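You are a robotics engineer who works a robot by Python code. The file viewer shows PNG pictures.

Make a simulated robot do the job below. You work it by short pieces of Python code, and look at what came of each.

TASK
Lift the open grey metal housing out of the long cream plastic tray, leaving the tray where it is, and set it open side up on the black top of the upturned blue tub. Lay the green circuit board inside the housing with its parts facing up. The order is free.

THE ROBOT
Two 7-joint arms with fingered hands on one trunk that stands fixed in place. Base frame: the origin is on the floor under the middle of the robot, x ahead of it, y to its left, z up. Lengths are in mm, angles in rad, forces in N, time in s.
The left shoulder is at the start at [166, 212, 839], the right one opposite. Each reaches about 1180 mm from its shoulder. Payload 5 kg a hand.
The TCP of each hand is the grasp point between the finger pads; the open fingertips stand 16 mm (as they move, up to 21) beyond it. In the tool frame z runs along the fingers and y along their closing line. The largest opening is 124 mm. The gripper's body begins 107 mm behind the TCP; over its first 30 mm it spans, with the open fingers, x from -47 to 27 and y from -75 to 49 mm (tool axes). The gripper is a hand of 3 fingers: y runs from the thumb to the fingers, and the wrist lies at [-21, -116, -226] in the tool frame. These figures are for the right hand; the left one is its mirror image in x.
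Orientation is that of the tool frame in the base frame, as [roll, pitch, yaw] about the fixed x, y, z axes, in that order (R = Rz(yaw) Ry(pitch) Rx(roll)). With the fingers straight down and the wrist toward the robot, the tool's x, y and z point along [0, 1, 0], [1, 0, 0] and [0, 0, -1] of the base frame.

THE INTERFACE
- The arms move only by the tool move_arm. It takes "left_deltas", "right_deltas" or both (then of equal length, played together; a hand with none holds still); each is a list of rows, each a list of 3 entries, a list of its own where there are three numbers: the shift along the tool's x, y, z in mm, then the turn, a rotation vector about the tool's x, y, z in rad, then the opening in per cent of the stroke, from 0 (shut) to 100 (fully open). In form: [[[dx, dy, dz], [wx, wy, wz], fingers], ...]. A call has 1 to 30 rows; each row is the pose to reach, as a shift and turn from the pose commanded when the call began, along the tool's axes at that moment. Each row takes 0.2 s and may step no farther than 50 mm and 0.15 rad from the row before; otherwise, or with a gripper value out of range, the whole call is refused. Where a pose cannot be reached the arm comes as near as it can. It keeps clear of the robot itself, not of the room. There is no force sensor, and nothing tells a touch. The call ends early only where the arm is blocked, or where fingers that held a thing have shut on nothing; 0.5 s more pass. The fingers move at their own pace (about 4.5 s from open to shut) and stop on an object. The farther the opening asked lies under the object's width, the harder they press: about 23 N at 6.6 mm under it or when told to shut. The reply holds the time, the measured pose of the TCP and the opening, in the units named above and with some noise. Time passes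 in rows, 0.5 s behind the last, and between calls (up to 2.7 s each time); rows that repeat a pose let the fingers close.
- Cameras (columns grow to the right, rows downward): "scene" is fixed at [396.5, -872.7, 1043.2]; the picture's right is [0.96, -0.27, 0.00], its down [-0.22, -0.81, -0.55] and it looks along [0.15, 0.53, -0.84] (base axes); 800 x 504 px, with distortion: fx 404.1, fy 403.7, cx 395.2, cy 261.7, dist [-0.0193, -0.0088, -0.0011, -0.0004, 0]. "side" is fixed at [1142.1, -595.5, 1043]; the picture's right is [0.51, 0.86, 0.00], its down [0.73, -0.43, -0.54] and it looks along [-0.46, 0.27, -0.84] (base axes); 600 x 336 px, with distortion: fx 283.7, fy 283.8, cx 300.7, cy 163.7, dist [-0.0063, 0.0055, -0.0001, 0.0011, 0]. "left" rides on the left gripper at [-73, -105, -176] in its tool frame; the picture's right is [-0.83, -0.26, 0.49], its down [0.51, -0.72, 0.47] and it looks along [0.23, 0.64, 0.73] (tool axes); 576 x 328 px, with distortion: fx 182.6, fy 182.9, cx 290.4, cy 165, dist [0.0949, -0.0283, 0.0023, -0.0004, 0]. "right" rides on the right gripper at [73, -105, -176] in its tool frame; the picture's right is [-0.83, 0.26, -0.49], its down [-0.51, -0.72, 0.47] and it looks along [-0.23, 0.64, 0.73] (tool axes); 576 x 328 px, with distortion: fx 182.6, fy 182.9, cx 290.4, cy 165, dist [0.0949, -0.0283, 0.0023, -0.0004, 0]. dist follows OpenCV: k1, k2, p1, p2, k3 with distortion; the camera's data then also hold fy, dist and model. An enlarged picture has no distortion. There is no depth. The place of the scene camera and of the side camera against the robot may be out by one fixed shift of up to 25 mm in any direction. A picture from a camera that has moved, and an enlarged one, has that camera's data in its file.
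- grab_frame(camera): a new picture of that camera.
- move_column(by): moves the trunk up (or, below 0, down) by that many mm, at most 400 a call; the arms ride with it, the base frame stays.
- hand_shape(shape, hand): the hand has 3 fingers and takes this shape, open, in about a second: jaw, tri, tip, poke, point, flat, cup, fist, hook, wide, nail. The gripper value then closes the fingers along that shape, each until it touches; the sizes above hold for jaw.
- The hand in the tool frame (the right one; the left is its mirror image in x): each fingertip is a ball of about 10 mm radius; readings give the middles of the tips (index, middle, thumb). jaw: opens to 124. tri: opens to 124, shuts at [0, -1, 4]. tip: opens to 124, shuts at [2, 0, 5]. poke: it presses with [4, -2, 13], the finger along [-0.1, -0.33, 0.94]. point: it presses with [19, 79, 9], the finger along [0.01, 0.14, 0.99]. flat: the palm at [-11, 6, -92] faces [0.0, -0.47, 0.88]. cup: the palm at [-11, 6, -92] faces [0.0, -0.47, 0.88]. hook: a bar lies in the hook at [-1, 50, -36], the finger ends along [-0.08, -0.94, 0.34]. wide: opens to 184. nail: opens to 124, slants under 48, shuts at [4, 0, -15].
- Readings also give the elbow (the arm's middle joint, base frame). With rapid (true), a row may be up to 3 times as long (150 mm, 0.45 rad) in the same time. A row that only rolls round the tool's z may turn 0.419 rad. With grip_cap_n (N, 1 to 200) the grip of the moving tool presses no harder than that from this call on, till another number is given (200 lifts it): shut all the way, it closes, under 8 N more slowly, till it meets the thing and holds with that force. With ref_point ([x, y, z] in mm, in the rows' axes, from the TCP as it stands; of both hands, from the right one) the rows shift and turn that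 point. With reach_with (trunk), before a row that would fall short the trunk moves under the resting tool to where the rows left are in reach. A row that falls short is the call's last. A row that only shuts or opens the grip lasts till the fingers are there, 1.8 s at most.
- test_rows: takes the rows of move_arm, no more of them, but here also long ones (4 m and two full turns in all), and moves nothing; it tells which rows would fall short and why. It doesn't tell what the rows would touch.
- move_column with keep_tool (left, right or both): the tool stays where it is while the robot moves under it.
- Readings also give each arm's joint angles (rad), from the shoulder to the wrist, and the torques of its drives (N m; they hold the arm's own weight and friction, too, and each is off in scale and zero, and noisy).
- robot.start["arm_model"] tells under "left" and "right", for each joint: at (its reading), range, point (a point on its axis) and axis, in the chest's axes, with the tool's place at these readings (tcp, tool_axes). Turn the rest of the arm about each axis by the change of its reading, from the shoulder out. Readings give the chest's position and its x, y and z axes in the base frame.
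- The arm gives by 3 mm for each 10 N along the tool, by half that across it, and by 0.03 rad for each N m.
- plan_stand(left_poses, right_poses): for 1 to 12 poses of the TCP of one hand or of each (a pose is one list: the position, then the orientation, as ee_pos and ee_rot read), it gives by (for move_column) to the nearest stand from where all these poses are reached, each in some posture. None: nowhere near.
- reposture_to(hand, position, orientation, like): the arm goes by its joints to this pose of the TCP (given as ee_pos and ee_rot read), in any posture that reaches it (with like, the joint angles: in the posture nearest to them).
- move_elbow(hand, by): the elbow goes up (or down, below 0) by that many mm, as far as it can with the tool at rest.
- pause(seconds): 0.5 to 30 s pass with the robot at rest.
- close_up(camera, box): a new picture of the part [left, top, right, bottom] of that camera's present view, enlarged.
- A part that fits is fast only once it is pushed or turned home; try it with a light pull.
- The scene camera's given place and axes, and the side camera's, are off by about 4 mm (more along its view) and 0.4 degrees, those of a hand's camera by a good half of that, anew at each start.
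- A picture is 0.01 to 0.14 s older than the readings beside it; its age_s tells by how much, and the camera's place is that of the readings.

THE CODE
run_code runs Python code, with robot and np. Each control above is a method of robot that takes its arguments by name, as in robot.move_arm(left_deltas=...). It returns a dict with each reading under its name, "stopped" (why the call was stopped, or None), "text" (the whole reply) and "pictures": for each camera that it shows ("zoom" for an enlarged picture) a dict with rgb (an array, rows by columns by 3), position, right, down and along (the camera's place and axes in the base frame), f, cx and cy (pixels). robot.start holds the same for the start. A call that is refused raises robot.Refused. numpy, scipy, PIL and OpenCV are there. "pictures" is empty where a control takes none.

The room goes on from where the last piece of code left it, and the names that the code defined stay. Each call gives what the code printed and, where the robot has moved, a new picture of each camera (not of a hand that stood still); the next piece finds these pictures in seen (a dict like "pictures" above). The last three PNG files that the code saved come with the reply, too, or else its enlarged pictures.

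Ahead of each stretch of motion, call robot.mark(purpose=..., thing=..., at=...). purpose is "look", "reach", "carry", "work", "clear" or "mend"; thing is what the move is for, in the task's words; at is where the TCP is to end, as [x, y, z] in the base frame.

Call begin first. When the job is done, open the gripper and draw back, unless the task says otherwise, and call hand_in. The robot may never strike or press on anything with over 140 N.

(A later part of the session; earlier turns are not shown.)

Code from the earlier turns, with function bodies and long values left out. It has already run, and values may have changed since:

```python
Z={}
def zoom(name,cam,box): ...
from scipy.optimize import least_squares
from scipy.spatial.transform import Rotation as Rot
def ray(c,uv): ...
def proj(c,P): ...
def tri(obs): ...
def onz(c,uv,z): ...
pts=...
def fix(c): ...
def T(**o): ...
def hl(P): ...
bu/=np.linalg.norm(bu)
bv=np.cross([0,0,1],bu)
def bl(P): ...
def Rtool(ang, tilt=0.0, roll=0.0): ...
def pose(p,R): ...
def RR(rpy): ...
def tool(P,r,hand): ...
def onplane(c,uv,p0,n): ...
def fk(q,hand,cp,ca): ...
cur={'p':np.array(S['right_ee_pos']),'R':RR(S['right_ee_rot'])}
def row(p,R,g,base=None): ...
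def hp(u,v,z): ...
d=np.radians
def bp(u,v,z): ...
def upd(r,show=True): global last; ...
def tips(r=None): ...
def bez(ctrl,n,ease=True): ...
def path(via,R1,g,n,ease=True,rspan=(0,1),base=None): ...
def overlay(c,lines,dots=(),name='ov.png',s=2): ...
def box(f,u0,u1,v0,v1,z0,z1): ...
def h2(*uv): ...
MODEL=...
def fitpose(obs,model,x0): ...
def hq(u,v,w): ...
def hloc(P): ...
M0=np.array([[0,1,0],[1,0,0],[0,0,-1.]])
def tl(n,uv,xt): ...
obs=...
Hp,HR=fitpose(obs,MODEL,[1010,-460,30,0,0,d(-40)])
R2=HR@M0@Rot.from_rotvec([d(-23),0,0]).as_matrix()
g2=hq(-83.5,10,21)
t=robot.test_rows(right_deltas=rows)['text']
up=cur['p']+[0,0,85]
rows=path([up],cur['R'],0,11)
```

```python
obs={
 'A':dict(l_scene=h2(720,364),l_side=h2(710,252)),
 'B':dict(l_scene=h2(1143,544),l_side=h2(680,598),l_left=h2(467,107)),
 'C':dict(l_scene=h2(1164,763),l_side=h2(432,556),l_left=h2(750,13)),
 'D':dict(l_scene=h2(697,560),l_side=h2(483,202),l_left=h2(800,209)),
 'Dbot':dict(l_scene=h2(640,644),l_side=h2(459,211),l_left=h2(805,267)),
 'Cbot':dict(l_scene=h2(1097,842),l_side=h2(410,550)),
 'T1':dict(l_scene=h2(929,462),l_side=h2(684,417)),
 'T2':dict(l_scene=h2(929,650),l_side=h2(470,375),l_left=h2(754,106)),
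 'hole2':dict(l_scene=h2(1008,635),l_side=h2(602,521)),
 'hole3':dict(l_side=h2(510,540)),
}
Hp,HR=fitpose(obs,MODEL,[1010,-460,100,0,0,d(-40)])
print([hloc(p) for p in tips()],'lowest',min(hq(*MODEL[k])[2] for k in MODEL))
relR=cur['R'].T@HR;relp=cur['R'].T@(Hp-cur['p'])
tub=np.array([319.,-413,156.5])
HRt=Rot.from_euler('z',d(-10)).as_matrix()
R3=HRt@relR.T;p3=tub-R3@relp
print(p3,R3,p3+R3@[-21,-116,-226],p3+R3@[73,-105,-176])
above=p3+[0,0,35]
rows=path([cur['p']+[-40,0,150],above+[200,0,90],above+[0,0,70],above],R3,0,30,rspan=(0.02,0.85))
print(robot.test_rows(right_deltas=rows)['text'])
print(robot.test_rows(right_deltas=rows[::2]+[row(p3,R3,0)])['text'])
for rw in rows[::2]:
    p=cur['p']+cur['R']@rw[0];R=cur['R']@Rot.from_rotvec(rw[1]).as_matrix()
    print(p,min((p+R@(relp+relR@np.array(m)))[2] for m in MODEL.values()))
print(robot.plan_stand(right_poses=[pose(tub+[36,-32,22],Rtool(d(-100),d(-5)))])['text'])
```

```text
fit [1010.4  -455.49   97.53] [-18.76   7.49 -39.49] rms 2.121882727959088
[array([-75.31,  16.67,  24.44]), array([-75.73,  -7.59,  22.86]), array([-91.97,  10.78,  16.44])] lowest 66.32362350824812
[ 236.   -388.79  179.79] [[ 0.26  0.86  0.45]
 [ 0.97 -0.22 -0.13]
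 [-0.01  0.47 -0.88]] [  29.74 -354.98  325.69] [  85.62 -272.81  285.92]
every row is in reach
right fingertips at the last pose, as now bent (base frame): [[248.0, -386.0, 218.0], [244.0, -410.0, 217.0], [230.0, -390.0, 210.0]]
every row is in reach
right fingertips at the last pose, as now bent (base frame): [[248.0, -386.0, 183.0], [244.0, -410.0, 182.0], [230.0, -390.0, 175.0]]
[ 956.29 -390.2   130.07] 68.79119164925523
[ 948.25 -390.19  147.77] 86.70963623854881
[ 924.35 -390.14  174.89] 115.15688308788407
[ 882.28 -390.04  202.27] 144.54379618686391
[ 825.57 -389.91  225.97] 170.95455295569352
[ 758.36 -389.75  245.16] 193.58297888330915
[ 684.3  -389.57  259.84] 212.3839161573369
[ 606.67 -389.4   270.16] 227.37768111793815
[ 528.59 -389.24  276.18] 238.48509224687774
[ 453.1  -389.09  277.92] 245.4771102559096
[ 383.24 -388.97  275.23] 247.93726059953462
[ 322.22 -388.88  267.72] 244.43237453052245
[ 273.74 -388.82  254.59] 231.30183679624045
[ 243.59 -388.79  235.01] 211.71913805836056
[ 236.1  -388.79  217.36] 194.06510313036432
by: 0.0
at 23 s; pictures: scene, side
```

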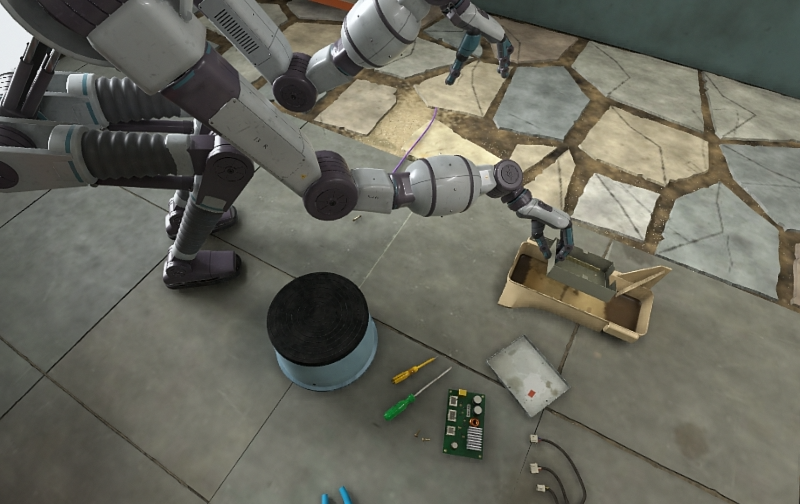

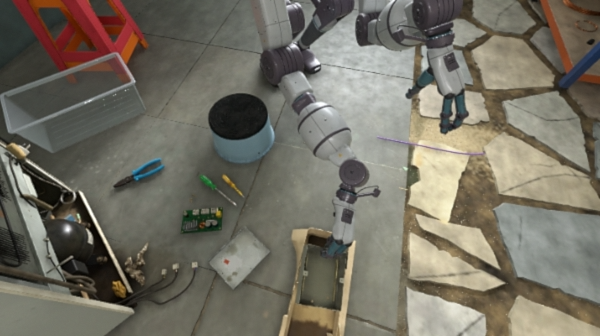

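```python
HRt=Rot.from_euler('z',d(0)).as_matrix()
R3=HRt@relR.T;p3=tub-R3@relp
above=p3+[0,0,32]
rows=path([cur['p']+[-40,-10,150],above+[200,-60,90],above+[0,-10,65],above],R3,0,30,rspan=(0.02,0.6))
t=robot.test_rows(right_deltas=rows)['text'];print(t)
robot.mark(purpose='carry',thing='open grey metal housing',at=[float(a) for a in p3])
if t.startswith('every'):
    r=upd(robot.move_arm(right_deltas=rows));print(above)
    zoom('c_right','right',[170,70,400,328]);zoom('c_side','side',[195,65,285,165]);zoom('c_scene','scene',[235,245,390,385])
    Hp=cur['p']+cur['R']@relp;HR=cur['R']@relR
    for n in ('c_right','c_side','c_scene'):
        overlay(Z[n],box(hq,-82.4,82.4,-64.2,64.2,0,42),tips(),n+'.png')
```

```text
every row is in reach
right fingertips at the last pose, as now bent (base frame): [[244.0, -399.0, 215.0], [244.0, -423.0, 214.0], [227.0, -406.0, 207.0]]
stopped None t 29.6
  right_ee_pos [233.6, -405.9, 213.1]
  right_ee_rot [2.655, 0.008, 1.49]
  right_opening 0.0
  right_fingertips [[9.0, 9.6, 4.0], [-15.5, 9.0, 4.9], [0.9, -8.6, 3.2]]
  right_joint angles [-0.494, 0.168, 0.361, 2.114, -0.112, 0.304, 0.517]
  right_joint torques [-26.38, 3.93, 5.95, 13.35, 0.78, 2.42, 0.17]
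  right_elbow [-275.4, -304.0, 662.9]
  chest position [158.0, -0.4, 826.7]
  trunk travel left (down, up) [0.0, 563.0]
[ 233.05 -403.57  211.79]
c_right 241.5 294.4 123.0 (326, 576, 3)
c_side 939.8 501.4 327.3 (332, 600, 3)
c_scene 1449.0 698.0 59.9 (506, 800, 3)
at 30 s; pictures: scene, right, side, c_right.png, c_side.png, c_scene.png
```

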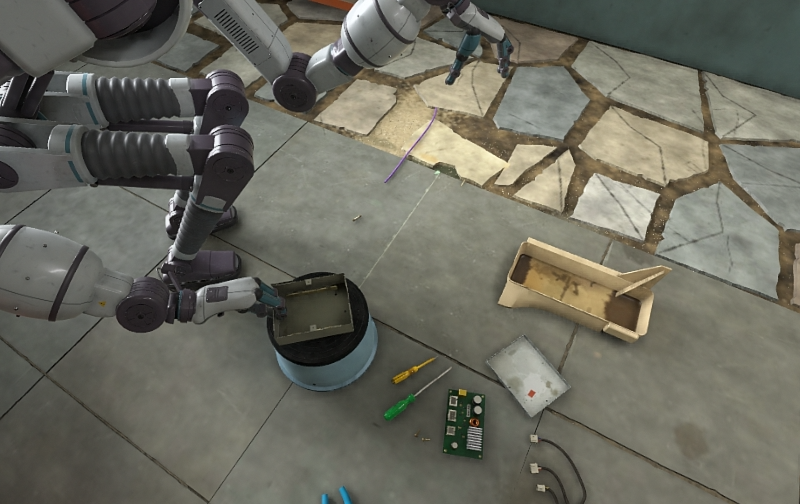

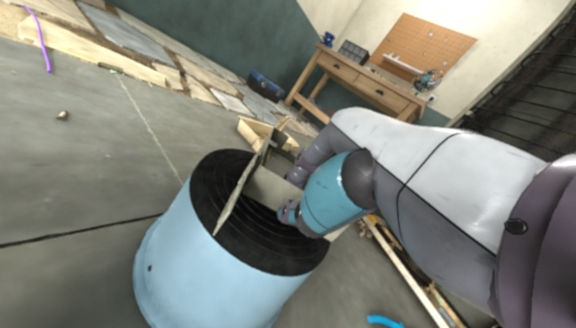

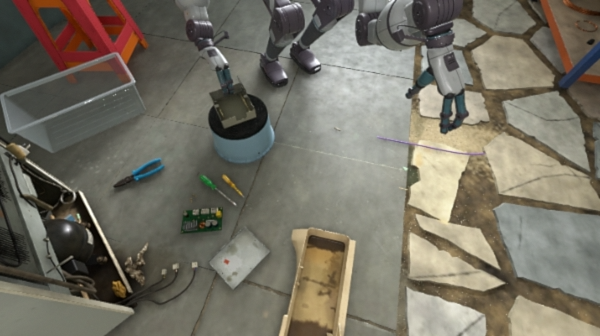

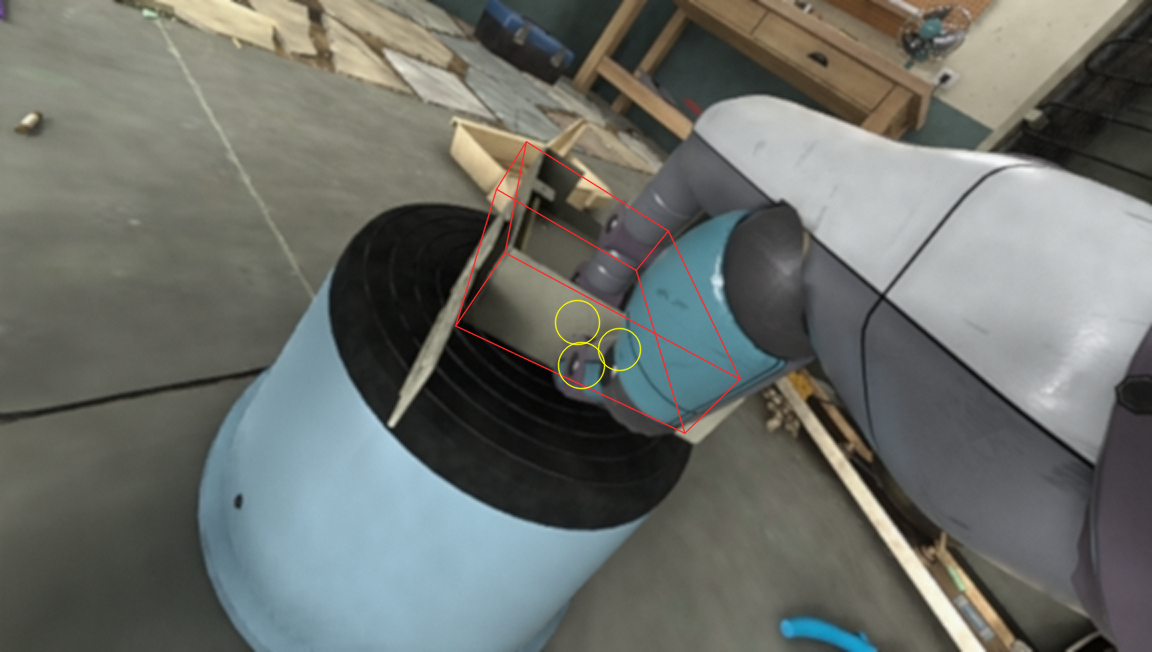

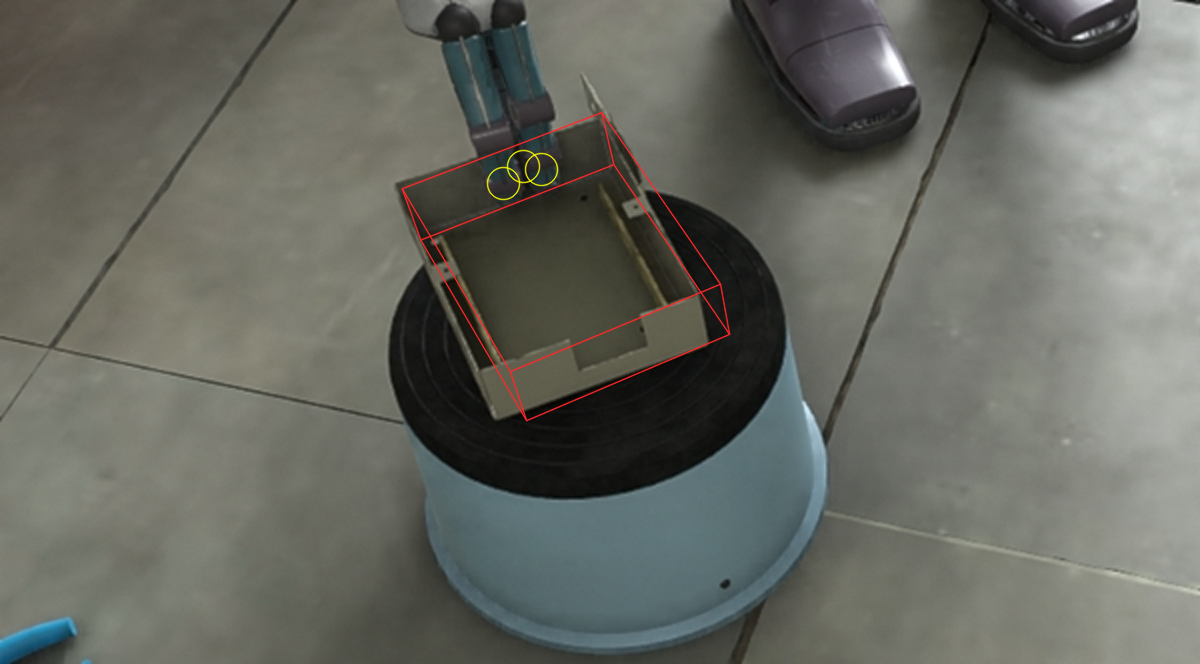

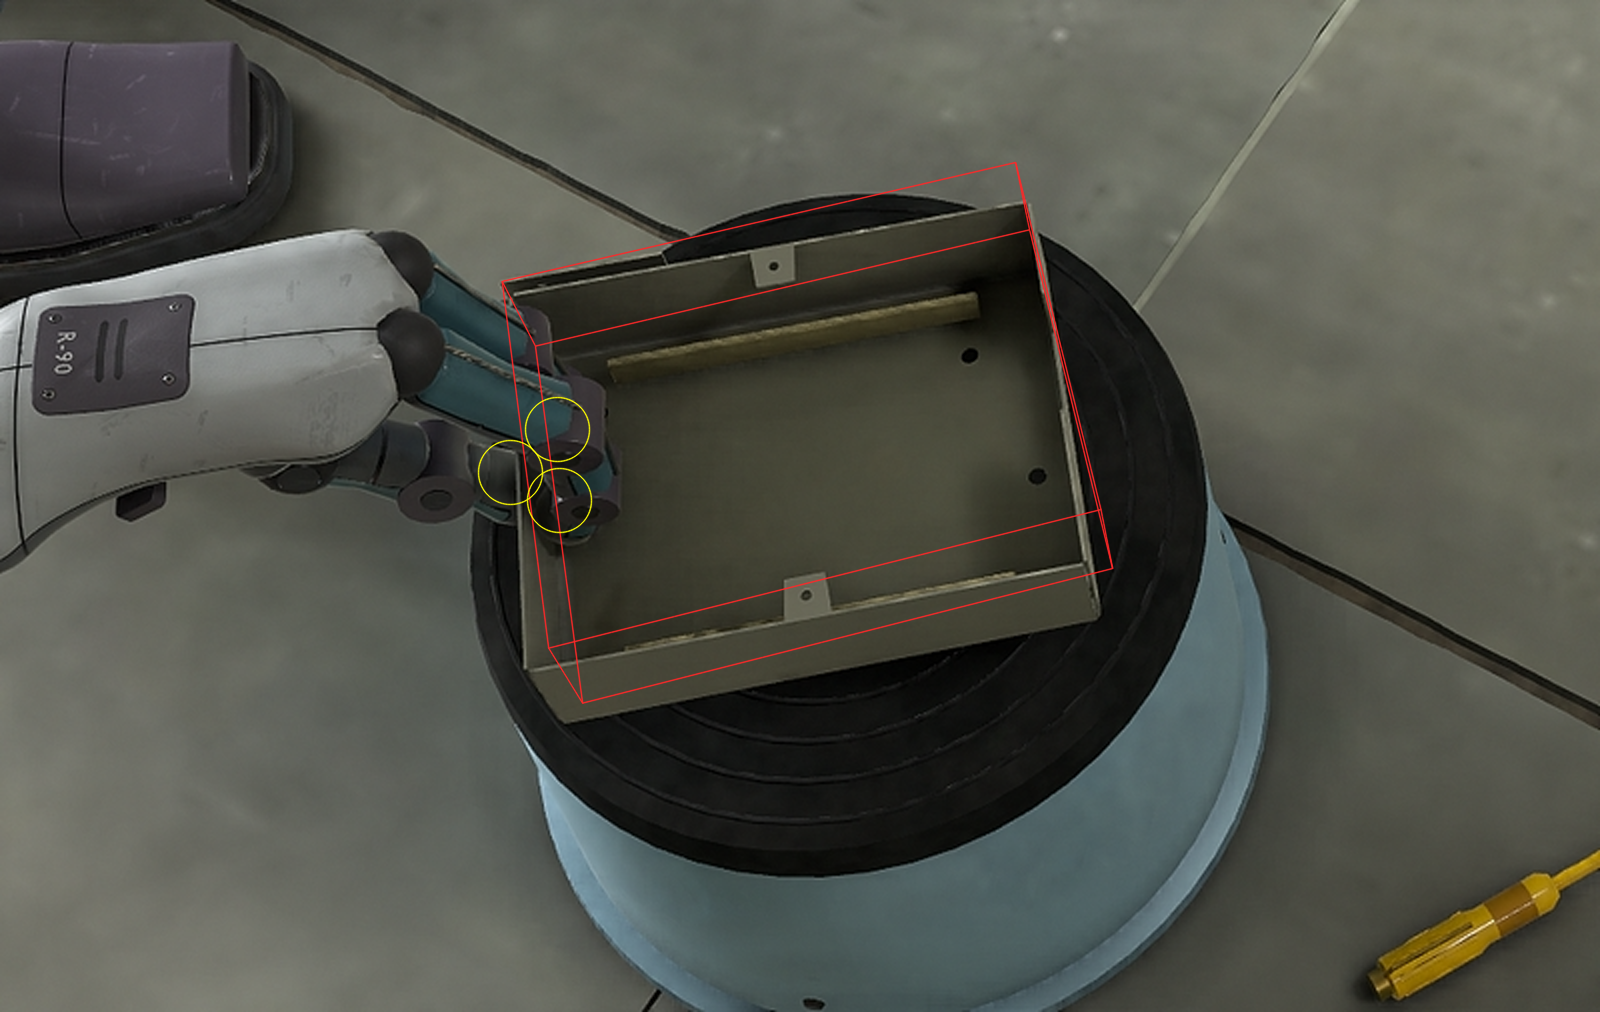

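```python
obs={
 'A':dict(c_scene=h2(513,296),c_side=h2(605,118)),
 'B':dict(c_scene=h2(1028,203),c_side=h2(698,294)),
 'C':dict(c_scene=h2(1087,565),c_side=h2(479,371)),
 'D':dict(c_scene=h2(527,669),c_side=h2(395,185)),
 'Dbot':dict(c_scene=h2(564,723)),
 'Cbot':dict(c_scene=h2(1098,619),c_side=h2(496,420)),
 'Bbot':dict(c_side=h2(708,343)),
 'T1':dict(c_scene=h2(773,266),c_side=h2(635,207)),
 'T2':dict(c_scene=h2(806,595),c_side=h2(445,270)),
 'hole1':dict(c_side=h2(584,198)),
 'hole2':dict(c_scene=h2(969,355)),
 'hole3':dict(c_scene=h2(1037,476)),
}
for k,o in obs.items():
    if len(o)>1: print(k,*T(**o))
Hp,HR=fitpose(obs,MODEL,[320,-410,190,0,0,0])
print([hloc(p) for p in tips()],[hq(*MODEL[k])[2] for k in ('Abot','Bbot','Cbot','Dbot')])
print('tub centre fixed cams',T(t_scene=(369,171),t_side=(291,110)))
E=[('c_right',h2(*u)) for u in [(405,204),(365,225),(440,203),(480,210)]]+[('c_scene',h2(*u)) for u in [(860,194),(740,210),(1100,268),(1165,345),(800,846),(1000,800),(620,785)]]+[('t_side',u) for u in [(290,32),(240,45),(350,40),(395,68),(185,98)]]+[('t_right',u) for u in [(235,21),(150,55),(85,118),(330,40),(380,95),(391,145),(370,225),(310,288)]]
def f(x): return [np.linalg.norm((onz(fix(Z[n]),uv,x[2])-x[:3]))-x[3] for n,uv in E]
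s=least_squares(f,[319,-413,156,120]);print(s.x,s.fun)
```

```text
A [ 237.9  -351.33  225.7 ] [2.03 2.03]
B [ 402.4  -365.46  230.97] [0.92 0.92]
C [ 394.   -494.6   231.88] [1.12 1.12]
D [ 229.68 -482.17  228.63] [0.76 0.76]
Cbot [ 394.08 -494.33  190.47] [0.51 0.51]
T1 [ 319.93 -366.92  230.09] [0.45 0.45]
T2 [ 312.19 -482.19  231.3 ] [0.59 0.59]
fit [ 317.03 -424.2   188.26] [ 0.13 -1.34 -4.2 ] rms 1.3296404072401498
[array([-73.5 ,  21.14,  27.41]), array([-73.82,  -3.37,  26.59]), array([-90.2 ,  13.08,  20.07])] [np.float64(186.47529144443425), np.float64(190.33551760711248), np.float64(190.03689672554785), np.float64(186.17667056286962)]
tub centre fixed cams (array([ 319.14, -413.63,  157.4 ]), array([1.07, 1.07]))
[ 321.41 -412.07  157.41  118.88] [ 3.06  1.75  2.58  3.16 -4.03 -1.5  -1.1  -0.02  2.    3.95 -2.69 -0.88 -0.01 -2.91  1.05 -1.75 -0.1  -1.17  2.78 -2.96 -3.54 -2.33  1.44  3.23]
at 30 s; pictures: none, as the robot has not moved
```

```python
relR=cur['R'].T@HR;relp=cur['R'].T@(Hp-cur['p'])
tub=np.array([320.,-413,157.0])
HRt=Rot.from_euler('z',d(-4.2)).as_matrix()
R3=HRt@relR.T;p3=tub-R3@relp;print(p3)
robot.mark(purpose='carry',thing='open grey metal housing',at=[float(a) for a in p3])
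r=upd(robot.move_arm(right_deltas=path([p3+[0,0,12],p3],R3,0,7)))
zoom('d_right','right',[200,110,360,260]);zoom('d_side','side',[200,75,280,150]);zoom('d_scene','scene',[245,255,385,375])
```

```text
[ 237.18 -394.68  183.79]
stopped None t 31.3
  right_ee_pos [237.4, -395.5, 185.3]
  right_ee_rot [2.679, 0.005, 1.491]
  right_opening 0.0
  right_fingertips [[9.0, 9.6, 4.0], [-14.8, 8.5, 4.9], [0.9, -8.6, 3.2]]
  right_joint angles [-0.449, 0.164, 0.325, 2.072, -0.127, 0.283, 0.497]
  right_joint torques [-25.65, 3.6, 5.27, 13.34, 0.61, 2.31, 0.12]
  right_elbow [-271.2, -300.8, 644.7]
  chest position [158.0, -0.3, 826.7]
  trunk travel left (down, up) [0.0, 563.0]
d_right 405.6 309.9 121.1 (326, 576, 3)
d_side 1252.7 568.6 392.3 (332, 600, 3)
d_scene 1690.7 736.9 28.1 (506, 800, 3)
at 31 s; pictures: scene, right, side, 145_zoom.png, 146_zoom.png, 147_zoom.png
```

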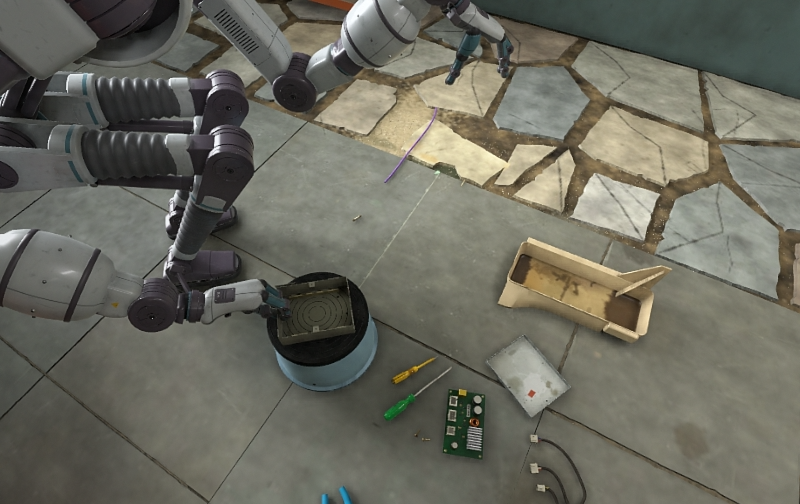

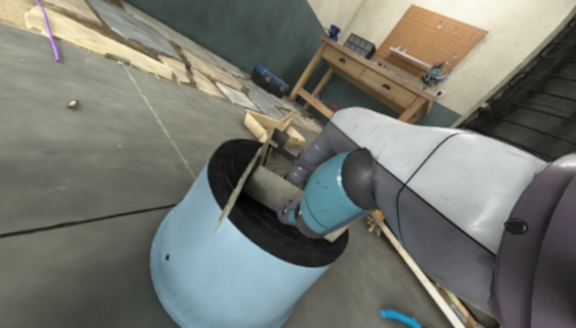

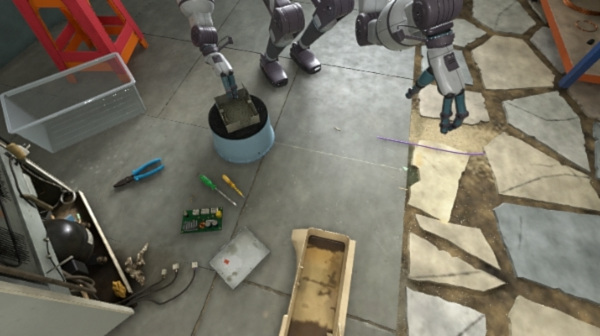

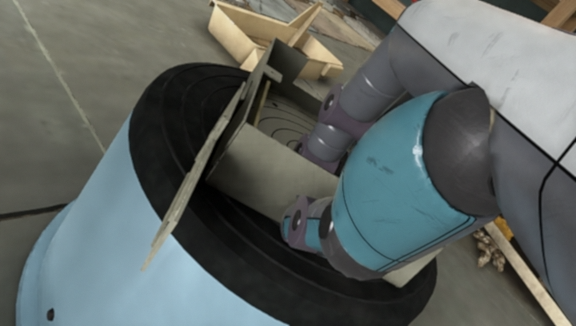

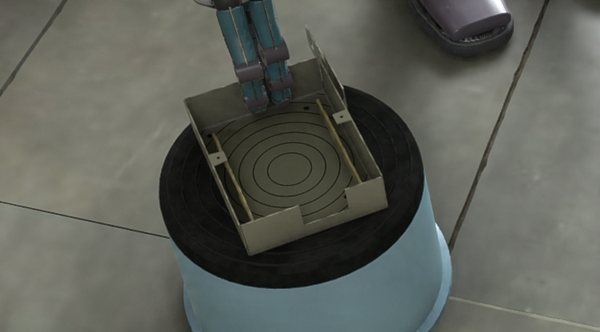

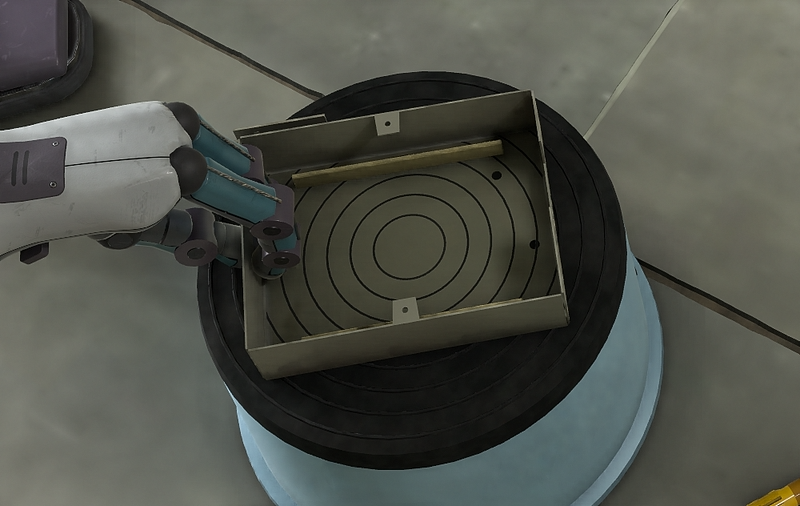

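```python
clr=cur['p']+[0,0,85]
robot.mark(purpose='clear',thing='open grey metal housing',at=[float(a) for a in clr])
Rc=cur['R']@Rot.from_rotvec([d(14),0,0]).as_matrix()
rows=[row(cur['p'],cur['R'],14)]+path([clr],Rc,14,8,rspan=(0.15,1))
r=upd(robot.move_arm(right_deltas=rows))
zoom('e_side','side',[200,75,280,150]);zoom('e_scene','scene',[255,260,380,370]);zoom('e_right','right',[160,110,380,300])
```

```text
stopped None t 34.4
  right_ee_pos [237.0, -394.5, 270.2]
  right_ee_rot [2.925, 0.006, 1.491]
  right_opening 17.7
  right_fingertips [[8.9, 19.3, 5.0], [-15.8, 18.4, 5.2], [-0.6, -20.2, 3.5]]
  right_joint angles [-0.656, 0.34, 0.386, 2.384, -0.038, -0.124, 0.592]
  right_joint torques [-24.9, 1.67, 4.54, 12.01, 0.23, 1.37, 0.07]
  right_elbow [-271.9, -386.7, 743.1]
  chest position [158.0, -0.3, 826.7]
  trunk travel left (down, up) [0.0, 563.0]
e_side 1252.7 568.6 392.3 (332, 600, 3)
e_scene 1847.5 756.3 7.5 (506, 800, 3)
e_right 325.2 321.3 96.9 (326, 576, 3)
at 34 s; pictures: scene, right, side, 150_zoom.png, 151_zoom.png, 152_zoom.png
```

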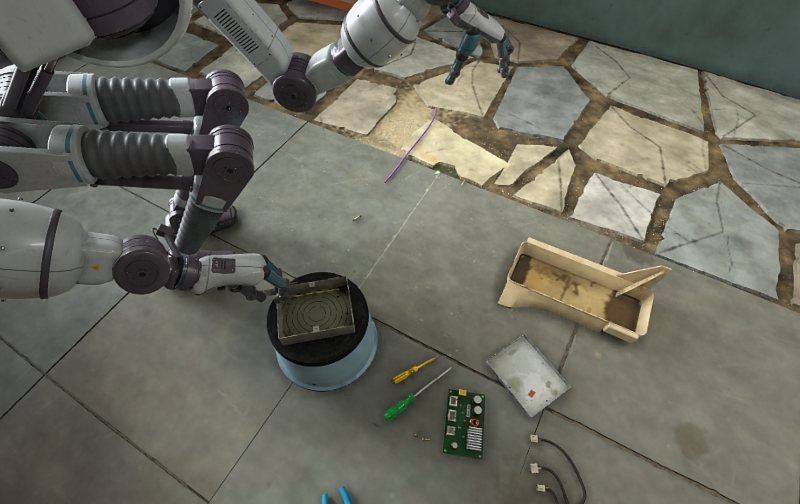

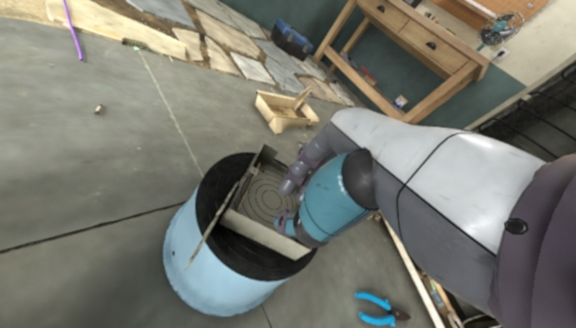

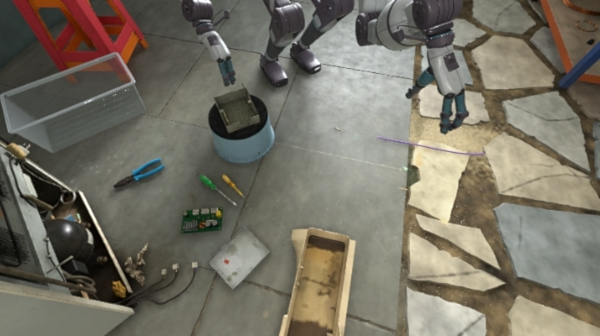

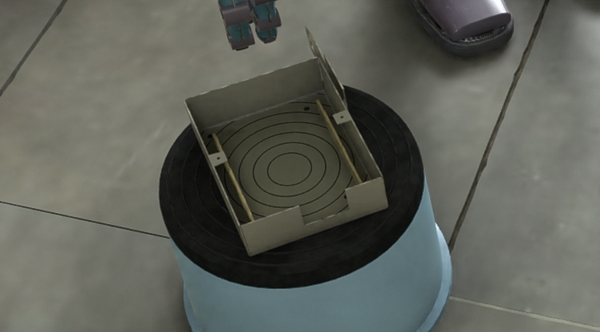

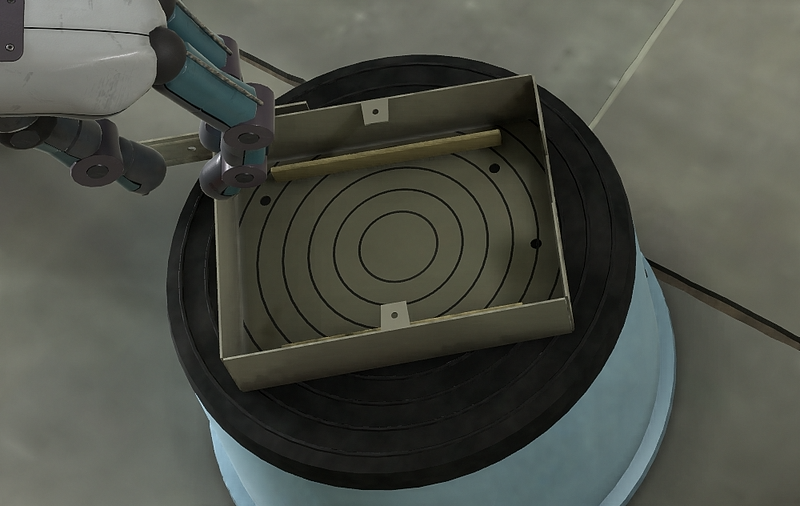

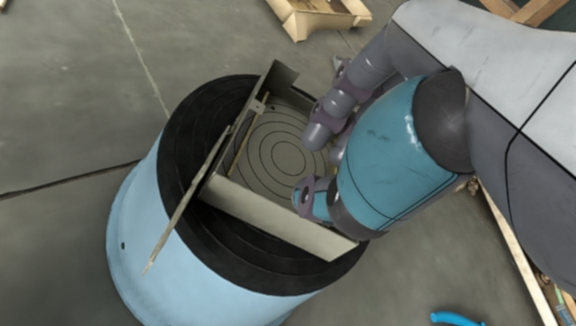

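```python
obs={
 'A':dict(e_side=(318,58),e_right=(215,173)),
 'B':dict(e_scene=(533,74),e_side=(382,176),e_right=(276,59)),
 'C':dict(e_scene=(567,297),e_side=(239,227)),
 'D':dict(e_scene=(221,358),e_side=(185,99)),
 'Dbot':dict(e_scene=(242,392),e_right=(330,262)),
 'Cbot':dict(e_scene=(573,331),e_side=(250,257)),
 'Bbot':dict(e_side=(388,207)),
 'T1':dict(e_scene=(375,111.5),e_side=(341,117),e_right=(259,107)),
 'T2':dict(e_scene=(394.5,315),e_side=(217,158)),
 'hole1':dict(e_scene=(265.5,201),e_side=(306,108)),
 'hole2':dict(e_scene=(494.5,168),e_right=(273,108)),
 'hole3':dict(e_scene=(536,244)),
}
Hp,HR=fitpose(obs,MODEL,[320,-410,160,0,0,0])
obsf={k:{n:uv for n,uv in o.items() if 'right' not in n} for k,o in obs.items()}
Hpf,HRf=fitpose(obsf,MODEL,[320,-410,160,0,0,0])
gb=bp(41.6,-25.05,22)
robot.mark(purpose='reach',thing='green circuit board',at=[float(a) for a in gb])
r=upd(robot.hand_shape(shape='tip',hand='right'))
zoom('f_side','side',[170,10,270,110]);zoom('f_scene','scene',[180,230,330,330])
```

```text
fit [ 320.77 -414.43  159.68] [ 0.13 -0.11 -4.7 ] rms 1.209465525866134
fit [ 320.33 -414.27  158.75] [-0.04 -0.1  -4.57] rms 0.9491606735424603
stopped None t 35.3
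  right_ee_pos [236.9, -394.4, 270.2]
  right_ee_rot [2.925, 0.006, 1.489]
  right_opening 119.1
  right_fingertips [[0.4, 69.8, 3.0], [-13.4, -4.4, -53.6], [0.7, -69.7, 2.9]]
  right_joint angles [-0.656, 0.34, 0.386, 2.384, -0.038, -0.124, 0.592]
  right_joint torques [-24.1, 1.9, 4.7, 12.05, 0.15, 1.45, 0.05]
  right_elbow [-271.9, -386.7, 743.1]
  chest position [157.9, -0.2, 826.8]
  trunk travel left (down, up) [0.0, 563.0]
f_side 938.2 567.7 509.3 (332, 600, 3)
f_scene 2027.4 1106.9 159.5 (506, 800, 3)
at 35 s; pictures: scene, right, side, 155_zoom.png, 156_zoom.png
```

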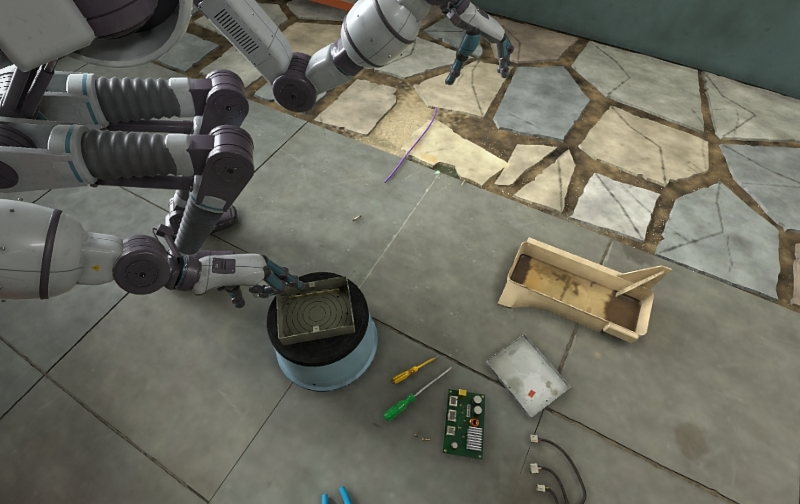

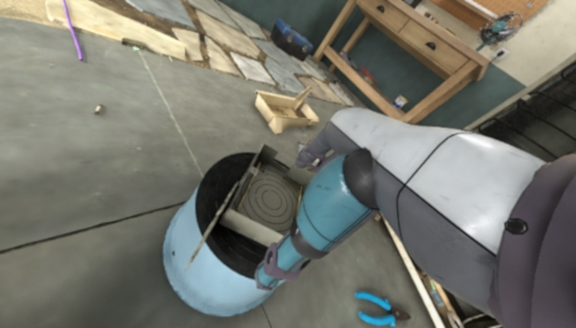

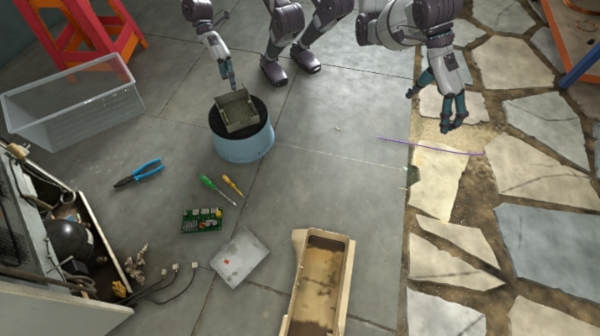

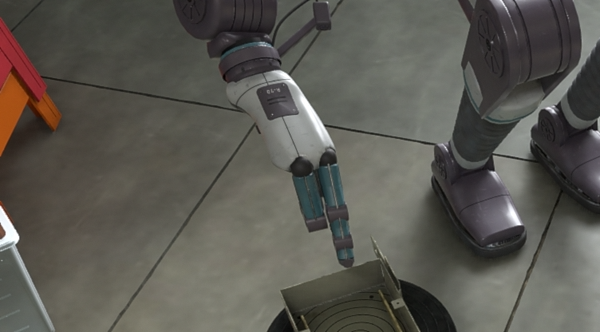

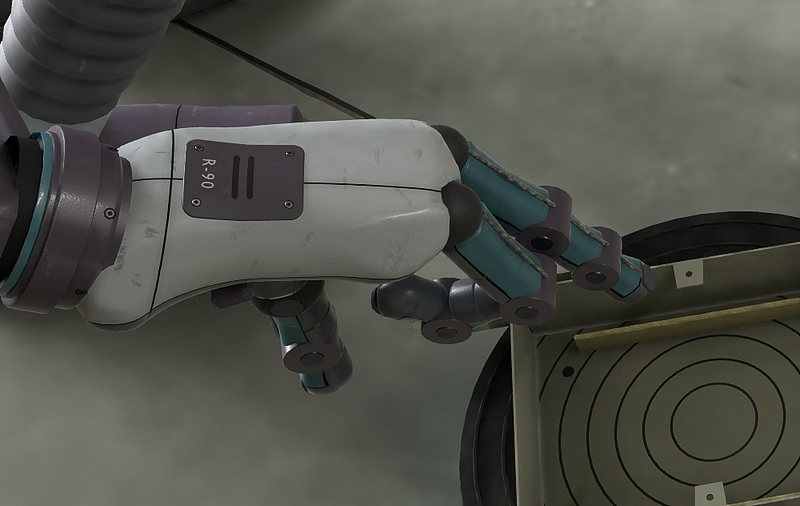

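```python
Rb=Rtool(d(-20.4),d(-6))
hov=gb+[0,0,50]
rows=path([cur['p']+[250,-180,40],hov+[0,0,190],hov],Rb,25,22,rspan=(0,0.8))
t=robot.test_rows(right_deltas=rows+[row(gb,Rb,25)])['text'];print(t)
print([(cur['p']+cur['R']@rw[0]).round(0).tolist() for rw in rows[::2]])
if t.startswith('every'):
    r=upd(robot.move_arm(right_deltas=rows));print(hov,[bl(p) for p in tips()])
    zoom('i_right','right',[220,150,360,290]);zoom('i_side','side',[170,175,246,245]);zoom('i_scene','scene',[425,355,520,465])
    for n in ('i_right','i_side','i_scene'):
        L=box(bp,-75,75,-46,46,0,2)
        for cu,cv in ((53.9,-24.1),(29.25,-26.0)):
            a=np.linspace(0,2*np.pi,17);L+=[(bp(cu+10.75*np.cos(a[i]),cv+10.75*np.sin(a[i]),25),bp(cu+10.75*np.cos(a[i+1]),cv+10.75*np.sin(a[i+1]),25)) for i in range(16)]
        overlay(Z[n],L,tips(),n+'.png')
```

```text
every row is in reach
right fingertips at the last pose, as now bent (base frame): [[710.0, -711.0, 26.0], [631.0, -696.0, 75.0], [579.0, -664.0, 12.0]]
[[240.0, -397.0, 271.0], [262.0, -413.0, 274.0], [302.0, -441.0, 279.0], [356.0, -480.0, 283.0], [419.0, -526.0, 282.0], [486.0, -574.0, 273.0], [550.0, -620.0, 249.0], [602.0, -658.0, 206.0], [632.0, -679.0, 151.0], [642.0, -686.0, 103.0], [643.0, -687.0, 76.0]]
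stopped None t 40.2
  right_ee_pos [644.5, -689.2, 72.2]
  right_ee_rot [3.039, 0.0, 1.218]
  right_opening 31.6
  right_fingertips [[1.4, 25.0, 4.6], [-12.9, -3.7, -56.7], [-0.5, -25.8, 4.7]]
  right_joint angles [0.614, 0.969, -0.25, 1.323, 0.435, -0.337, 0.775]
  right_joint torques [11.66, 32.81, 11.83, 7.12, -0.08, 1.13, 0.06]
  right_elbow [147.3, -598.4, 533.6]
  chest position [158.0, -0.2, 826.6]
  trunk travel left (down, up) [0.0, 563.0]
[ 643.13 -687.33   72.  ] [array([ 43.91, -52.22,  70.18]), array([ 26.86, -18.65, 128.22]), array([37.96, -2.01, 64.88])]
i_right 441.6 288.9 36.2 (326, 576, 3)
i_side 1342.7 739.8 -53.8 (332, 600, 3)
i_scene 1824.4 48.0 -422.7 (506, 800, 3)
at 40 s; pictures: scene, right, side, i_right.png, i_side.png, i_scene.png
```

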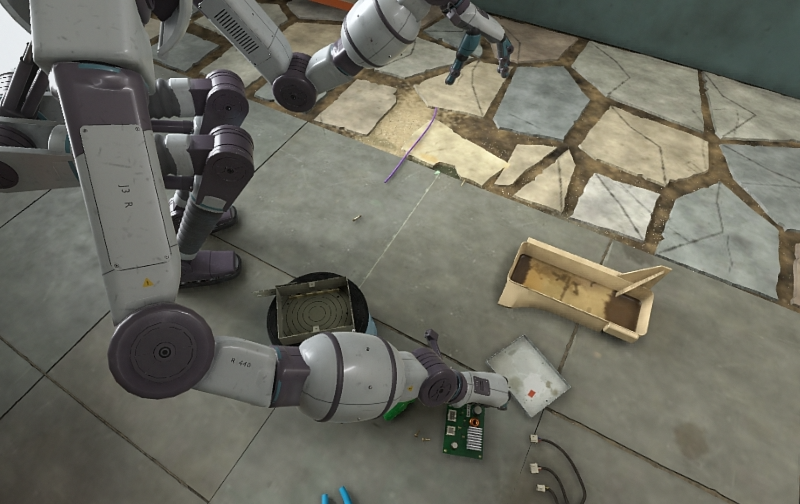

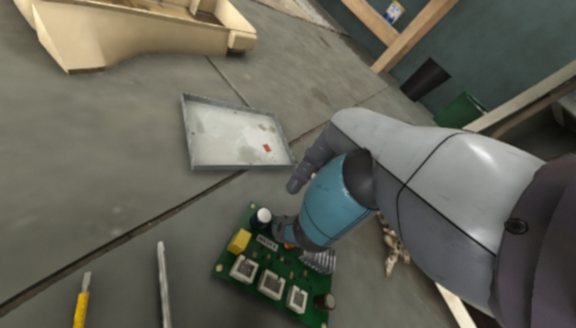

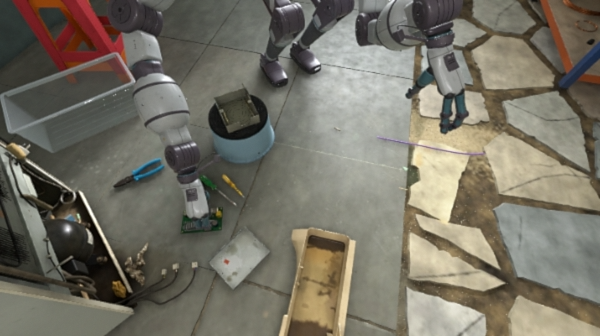

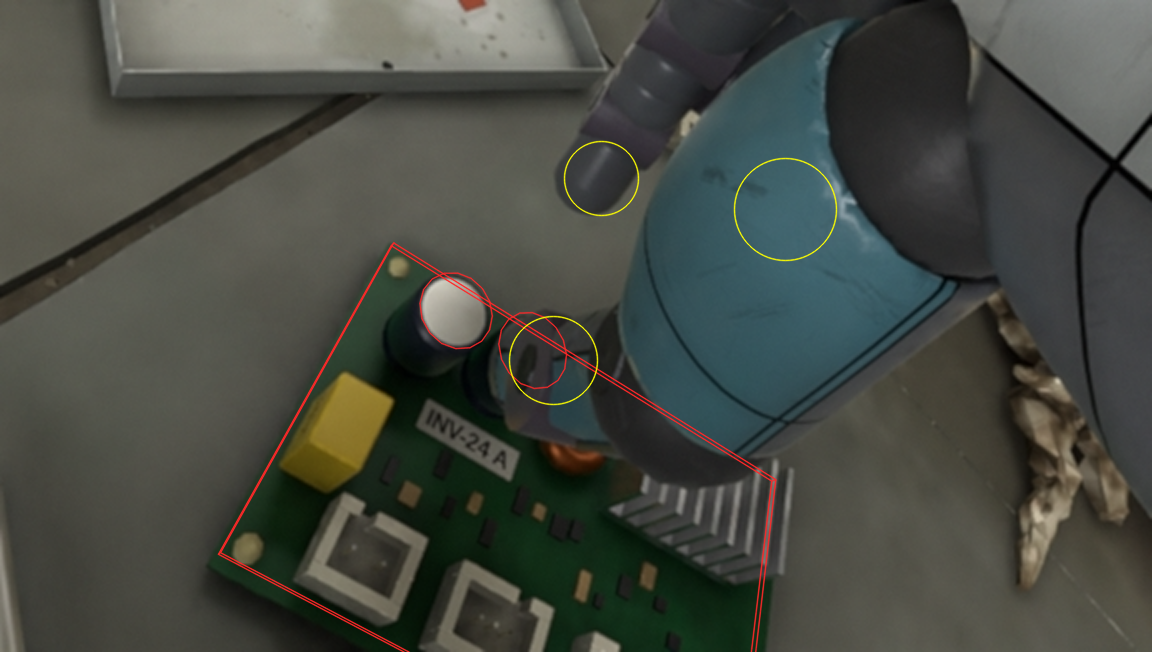

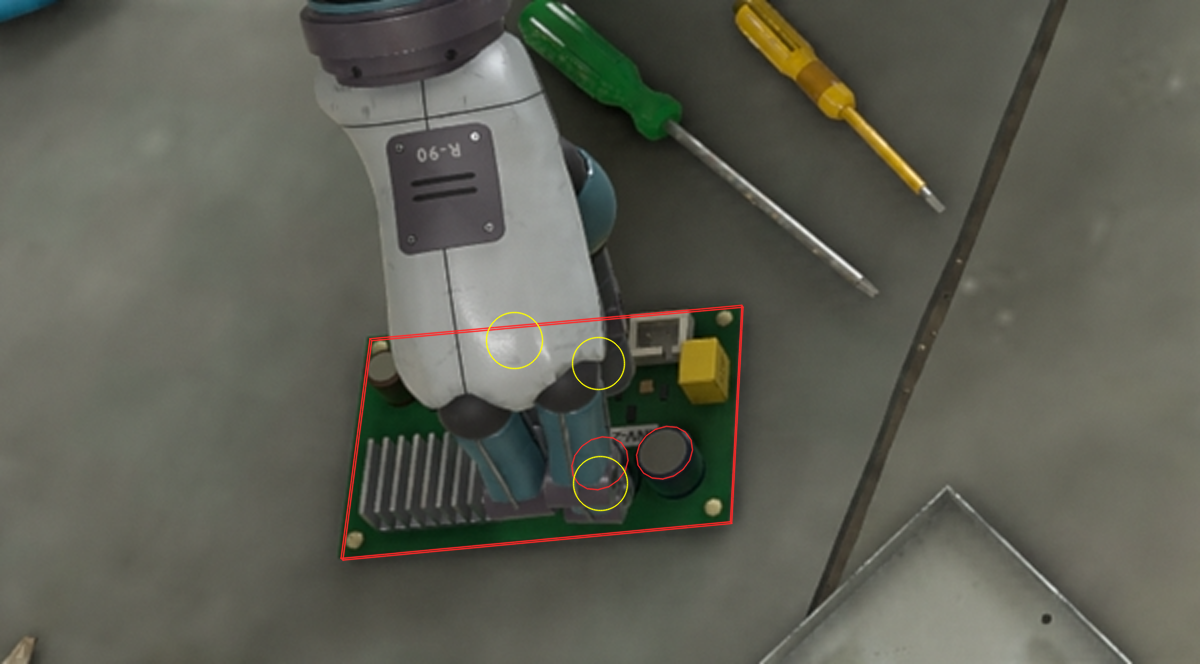

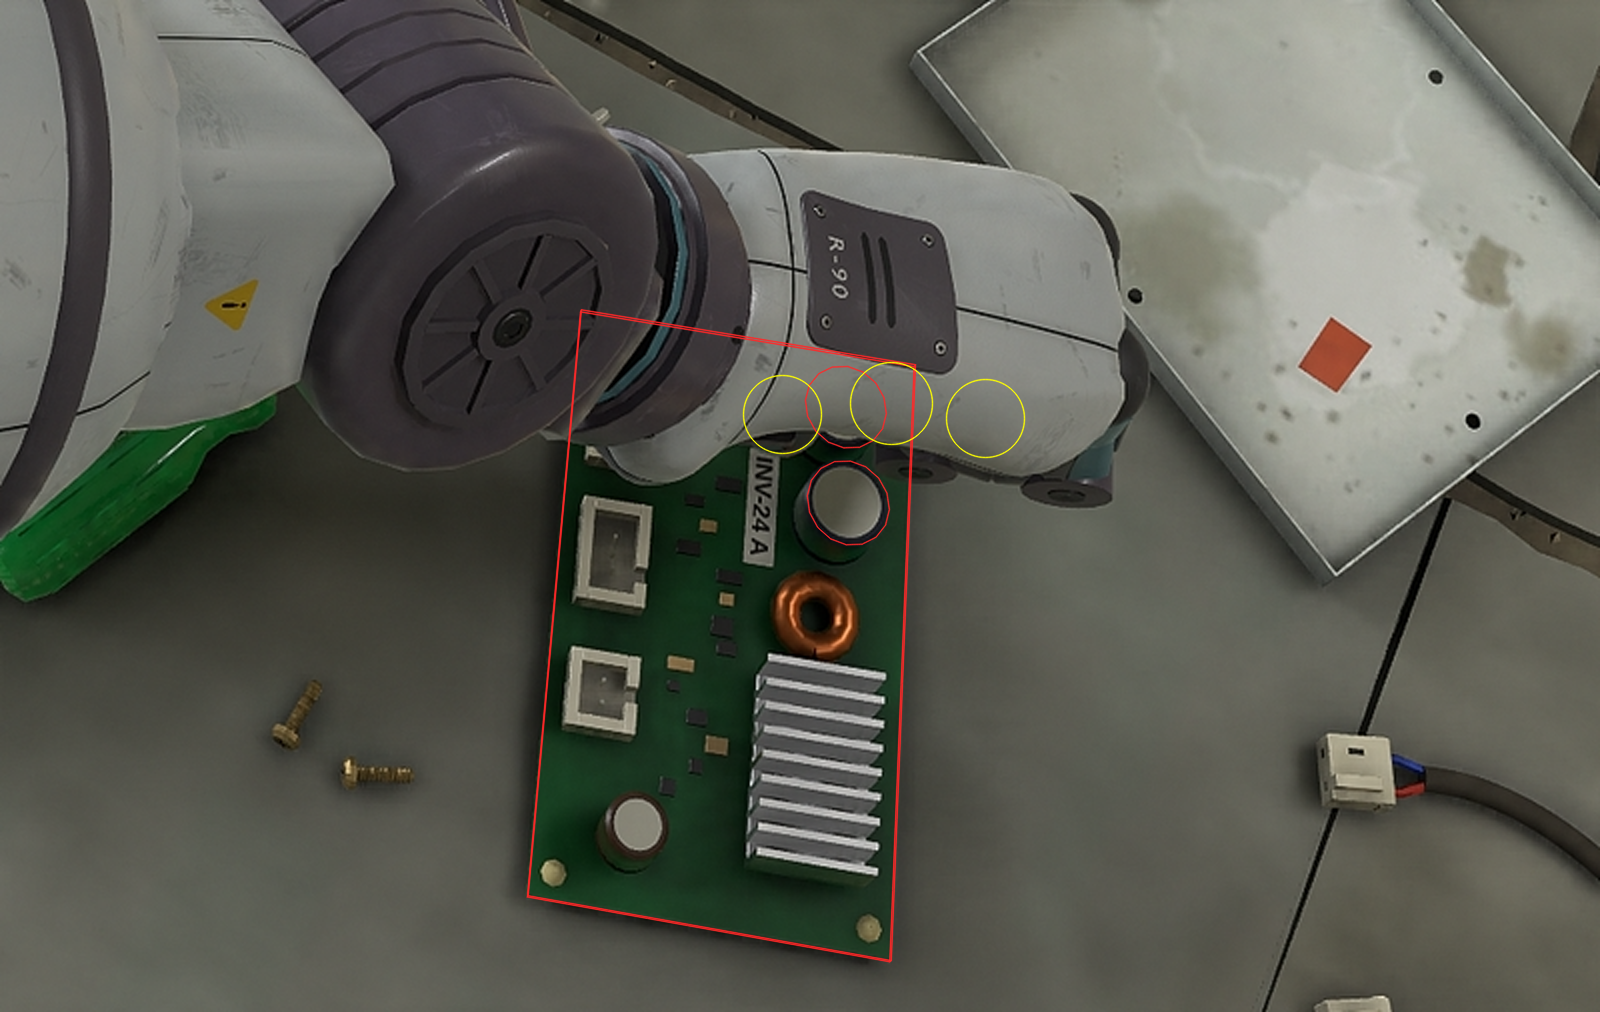

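```python
zoom('i_right2','right',[200,195,345,328]);overlay(Z['i_right2'],[],[],'i2.png')
BM={'c1':(75,46,2.5),'c2':(75,-46,2.5),'c3':(-75,-46,2.5),'c4':(-75,46,2.5),'b1':(69,40,4.4),'b2':(69,-40,4.4),'b3':(-69,-40,4.4),'b4':(-69,40,4.4),'cap1':(53.9,-24.1,25.3),'cap2':(29.25,-26,25.3),'cap3':(-57.9,21.9,25.5),'y1':(71.9,22.2,23.9),'y2':(72.1,4.1,23.9),'y3':(58.2,4.1,23.9),'hs1':(-12.3,-8,25),'hs2':(-12.3,-38.2,25),'hs3':(-59.3,-38.2,25),'hs4':(-59.3,-7.8,25)}
ob={'c1':dict(i_right=h2(207,565)),'c2':dict(i_right=h2(391,245)),'b1':dict(i_right=h2(248,548)),'b2':dict(i_right=h2(399,266)),'cap1':dict(i_right=h2(455,312)),'y2':dict(i_right=h2(343,372)),'y3':dict(i_right=h2(393,398))}
old={'c1':dict(b_scene=(306,51),b_side=(431,81)),'c2':dict(b_scene=(513,85),b_side=(423,233)),'cap1':dict(b_scene=(470,111),b_side=(377,184)),'b1':pts['b1'],'b2':pts['b2'],'y2':dict(b_scene=(406,59),b_side=(414,135)),'y3':dict(b_scene=(404,90),b_side=(388,137))}
for k in ob:
    P,e=T(**ob[k],**old[k]);print(k,bl(P),e,'on plane',bl(onz(Z['i_right'],ob[k]['i_right'],BM[k][2])))
def f(x):
    return np.concatenate([proj(Z['i_right'],bp(*BM[k])+x[0]*bu+x[1]*bv+[0,0,x[2]])[0]-ob[k]['i_right'] for k in ob])
s=least_squares(f,[0,0,0]);print(s.x,s.fun)
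```

```text
i_right2 478.8 332.9 -76.5 (326, 576, 3)
c1 [75.22 47.05 -0.54] [1.78 1.51 1.12] on plane [76.22 49.46  2.5 ]
c2 [ 74.95 -45.89   0.8 ] [0.24 0.45 0.57] on plane [ 75.26 -44.55   2.5 ]
b1 [69.34 41.1   1.32] [1.42 1.26 0.91] on plane [70.17 43.31  4.4 ]
b2 [ 69.39 -39.91   2.97] [0.78 0.1  0.84] on plane [ 70.36 -38.75   4.4 ]
cap1 [ 53.84 -23.91  24.37] [0.3  0.43 0.38] on plane [ 54.   -23.03  25.3 ]
y2 [72.37  4.43 21.59] [0.51 0.45 0.66] on plane [72.99  5.97 23.9 ]
y3 [58.37  4.34 22.84] [0.51 0.61 0.95] on plane [58.91  5.29 23.9 ]
[1.86 4.73 6.1 ] [ 0.34 -0.14 -0.79 -1.49  0.59 -0.07  0.78  0.03 -0.48 -0.25 -0.2   0.09 -0.37  1.55]
at 40 s; pictures: i2.png
```

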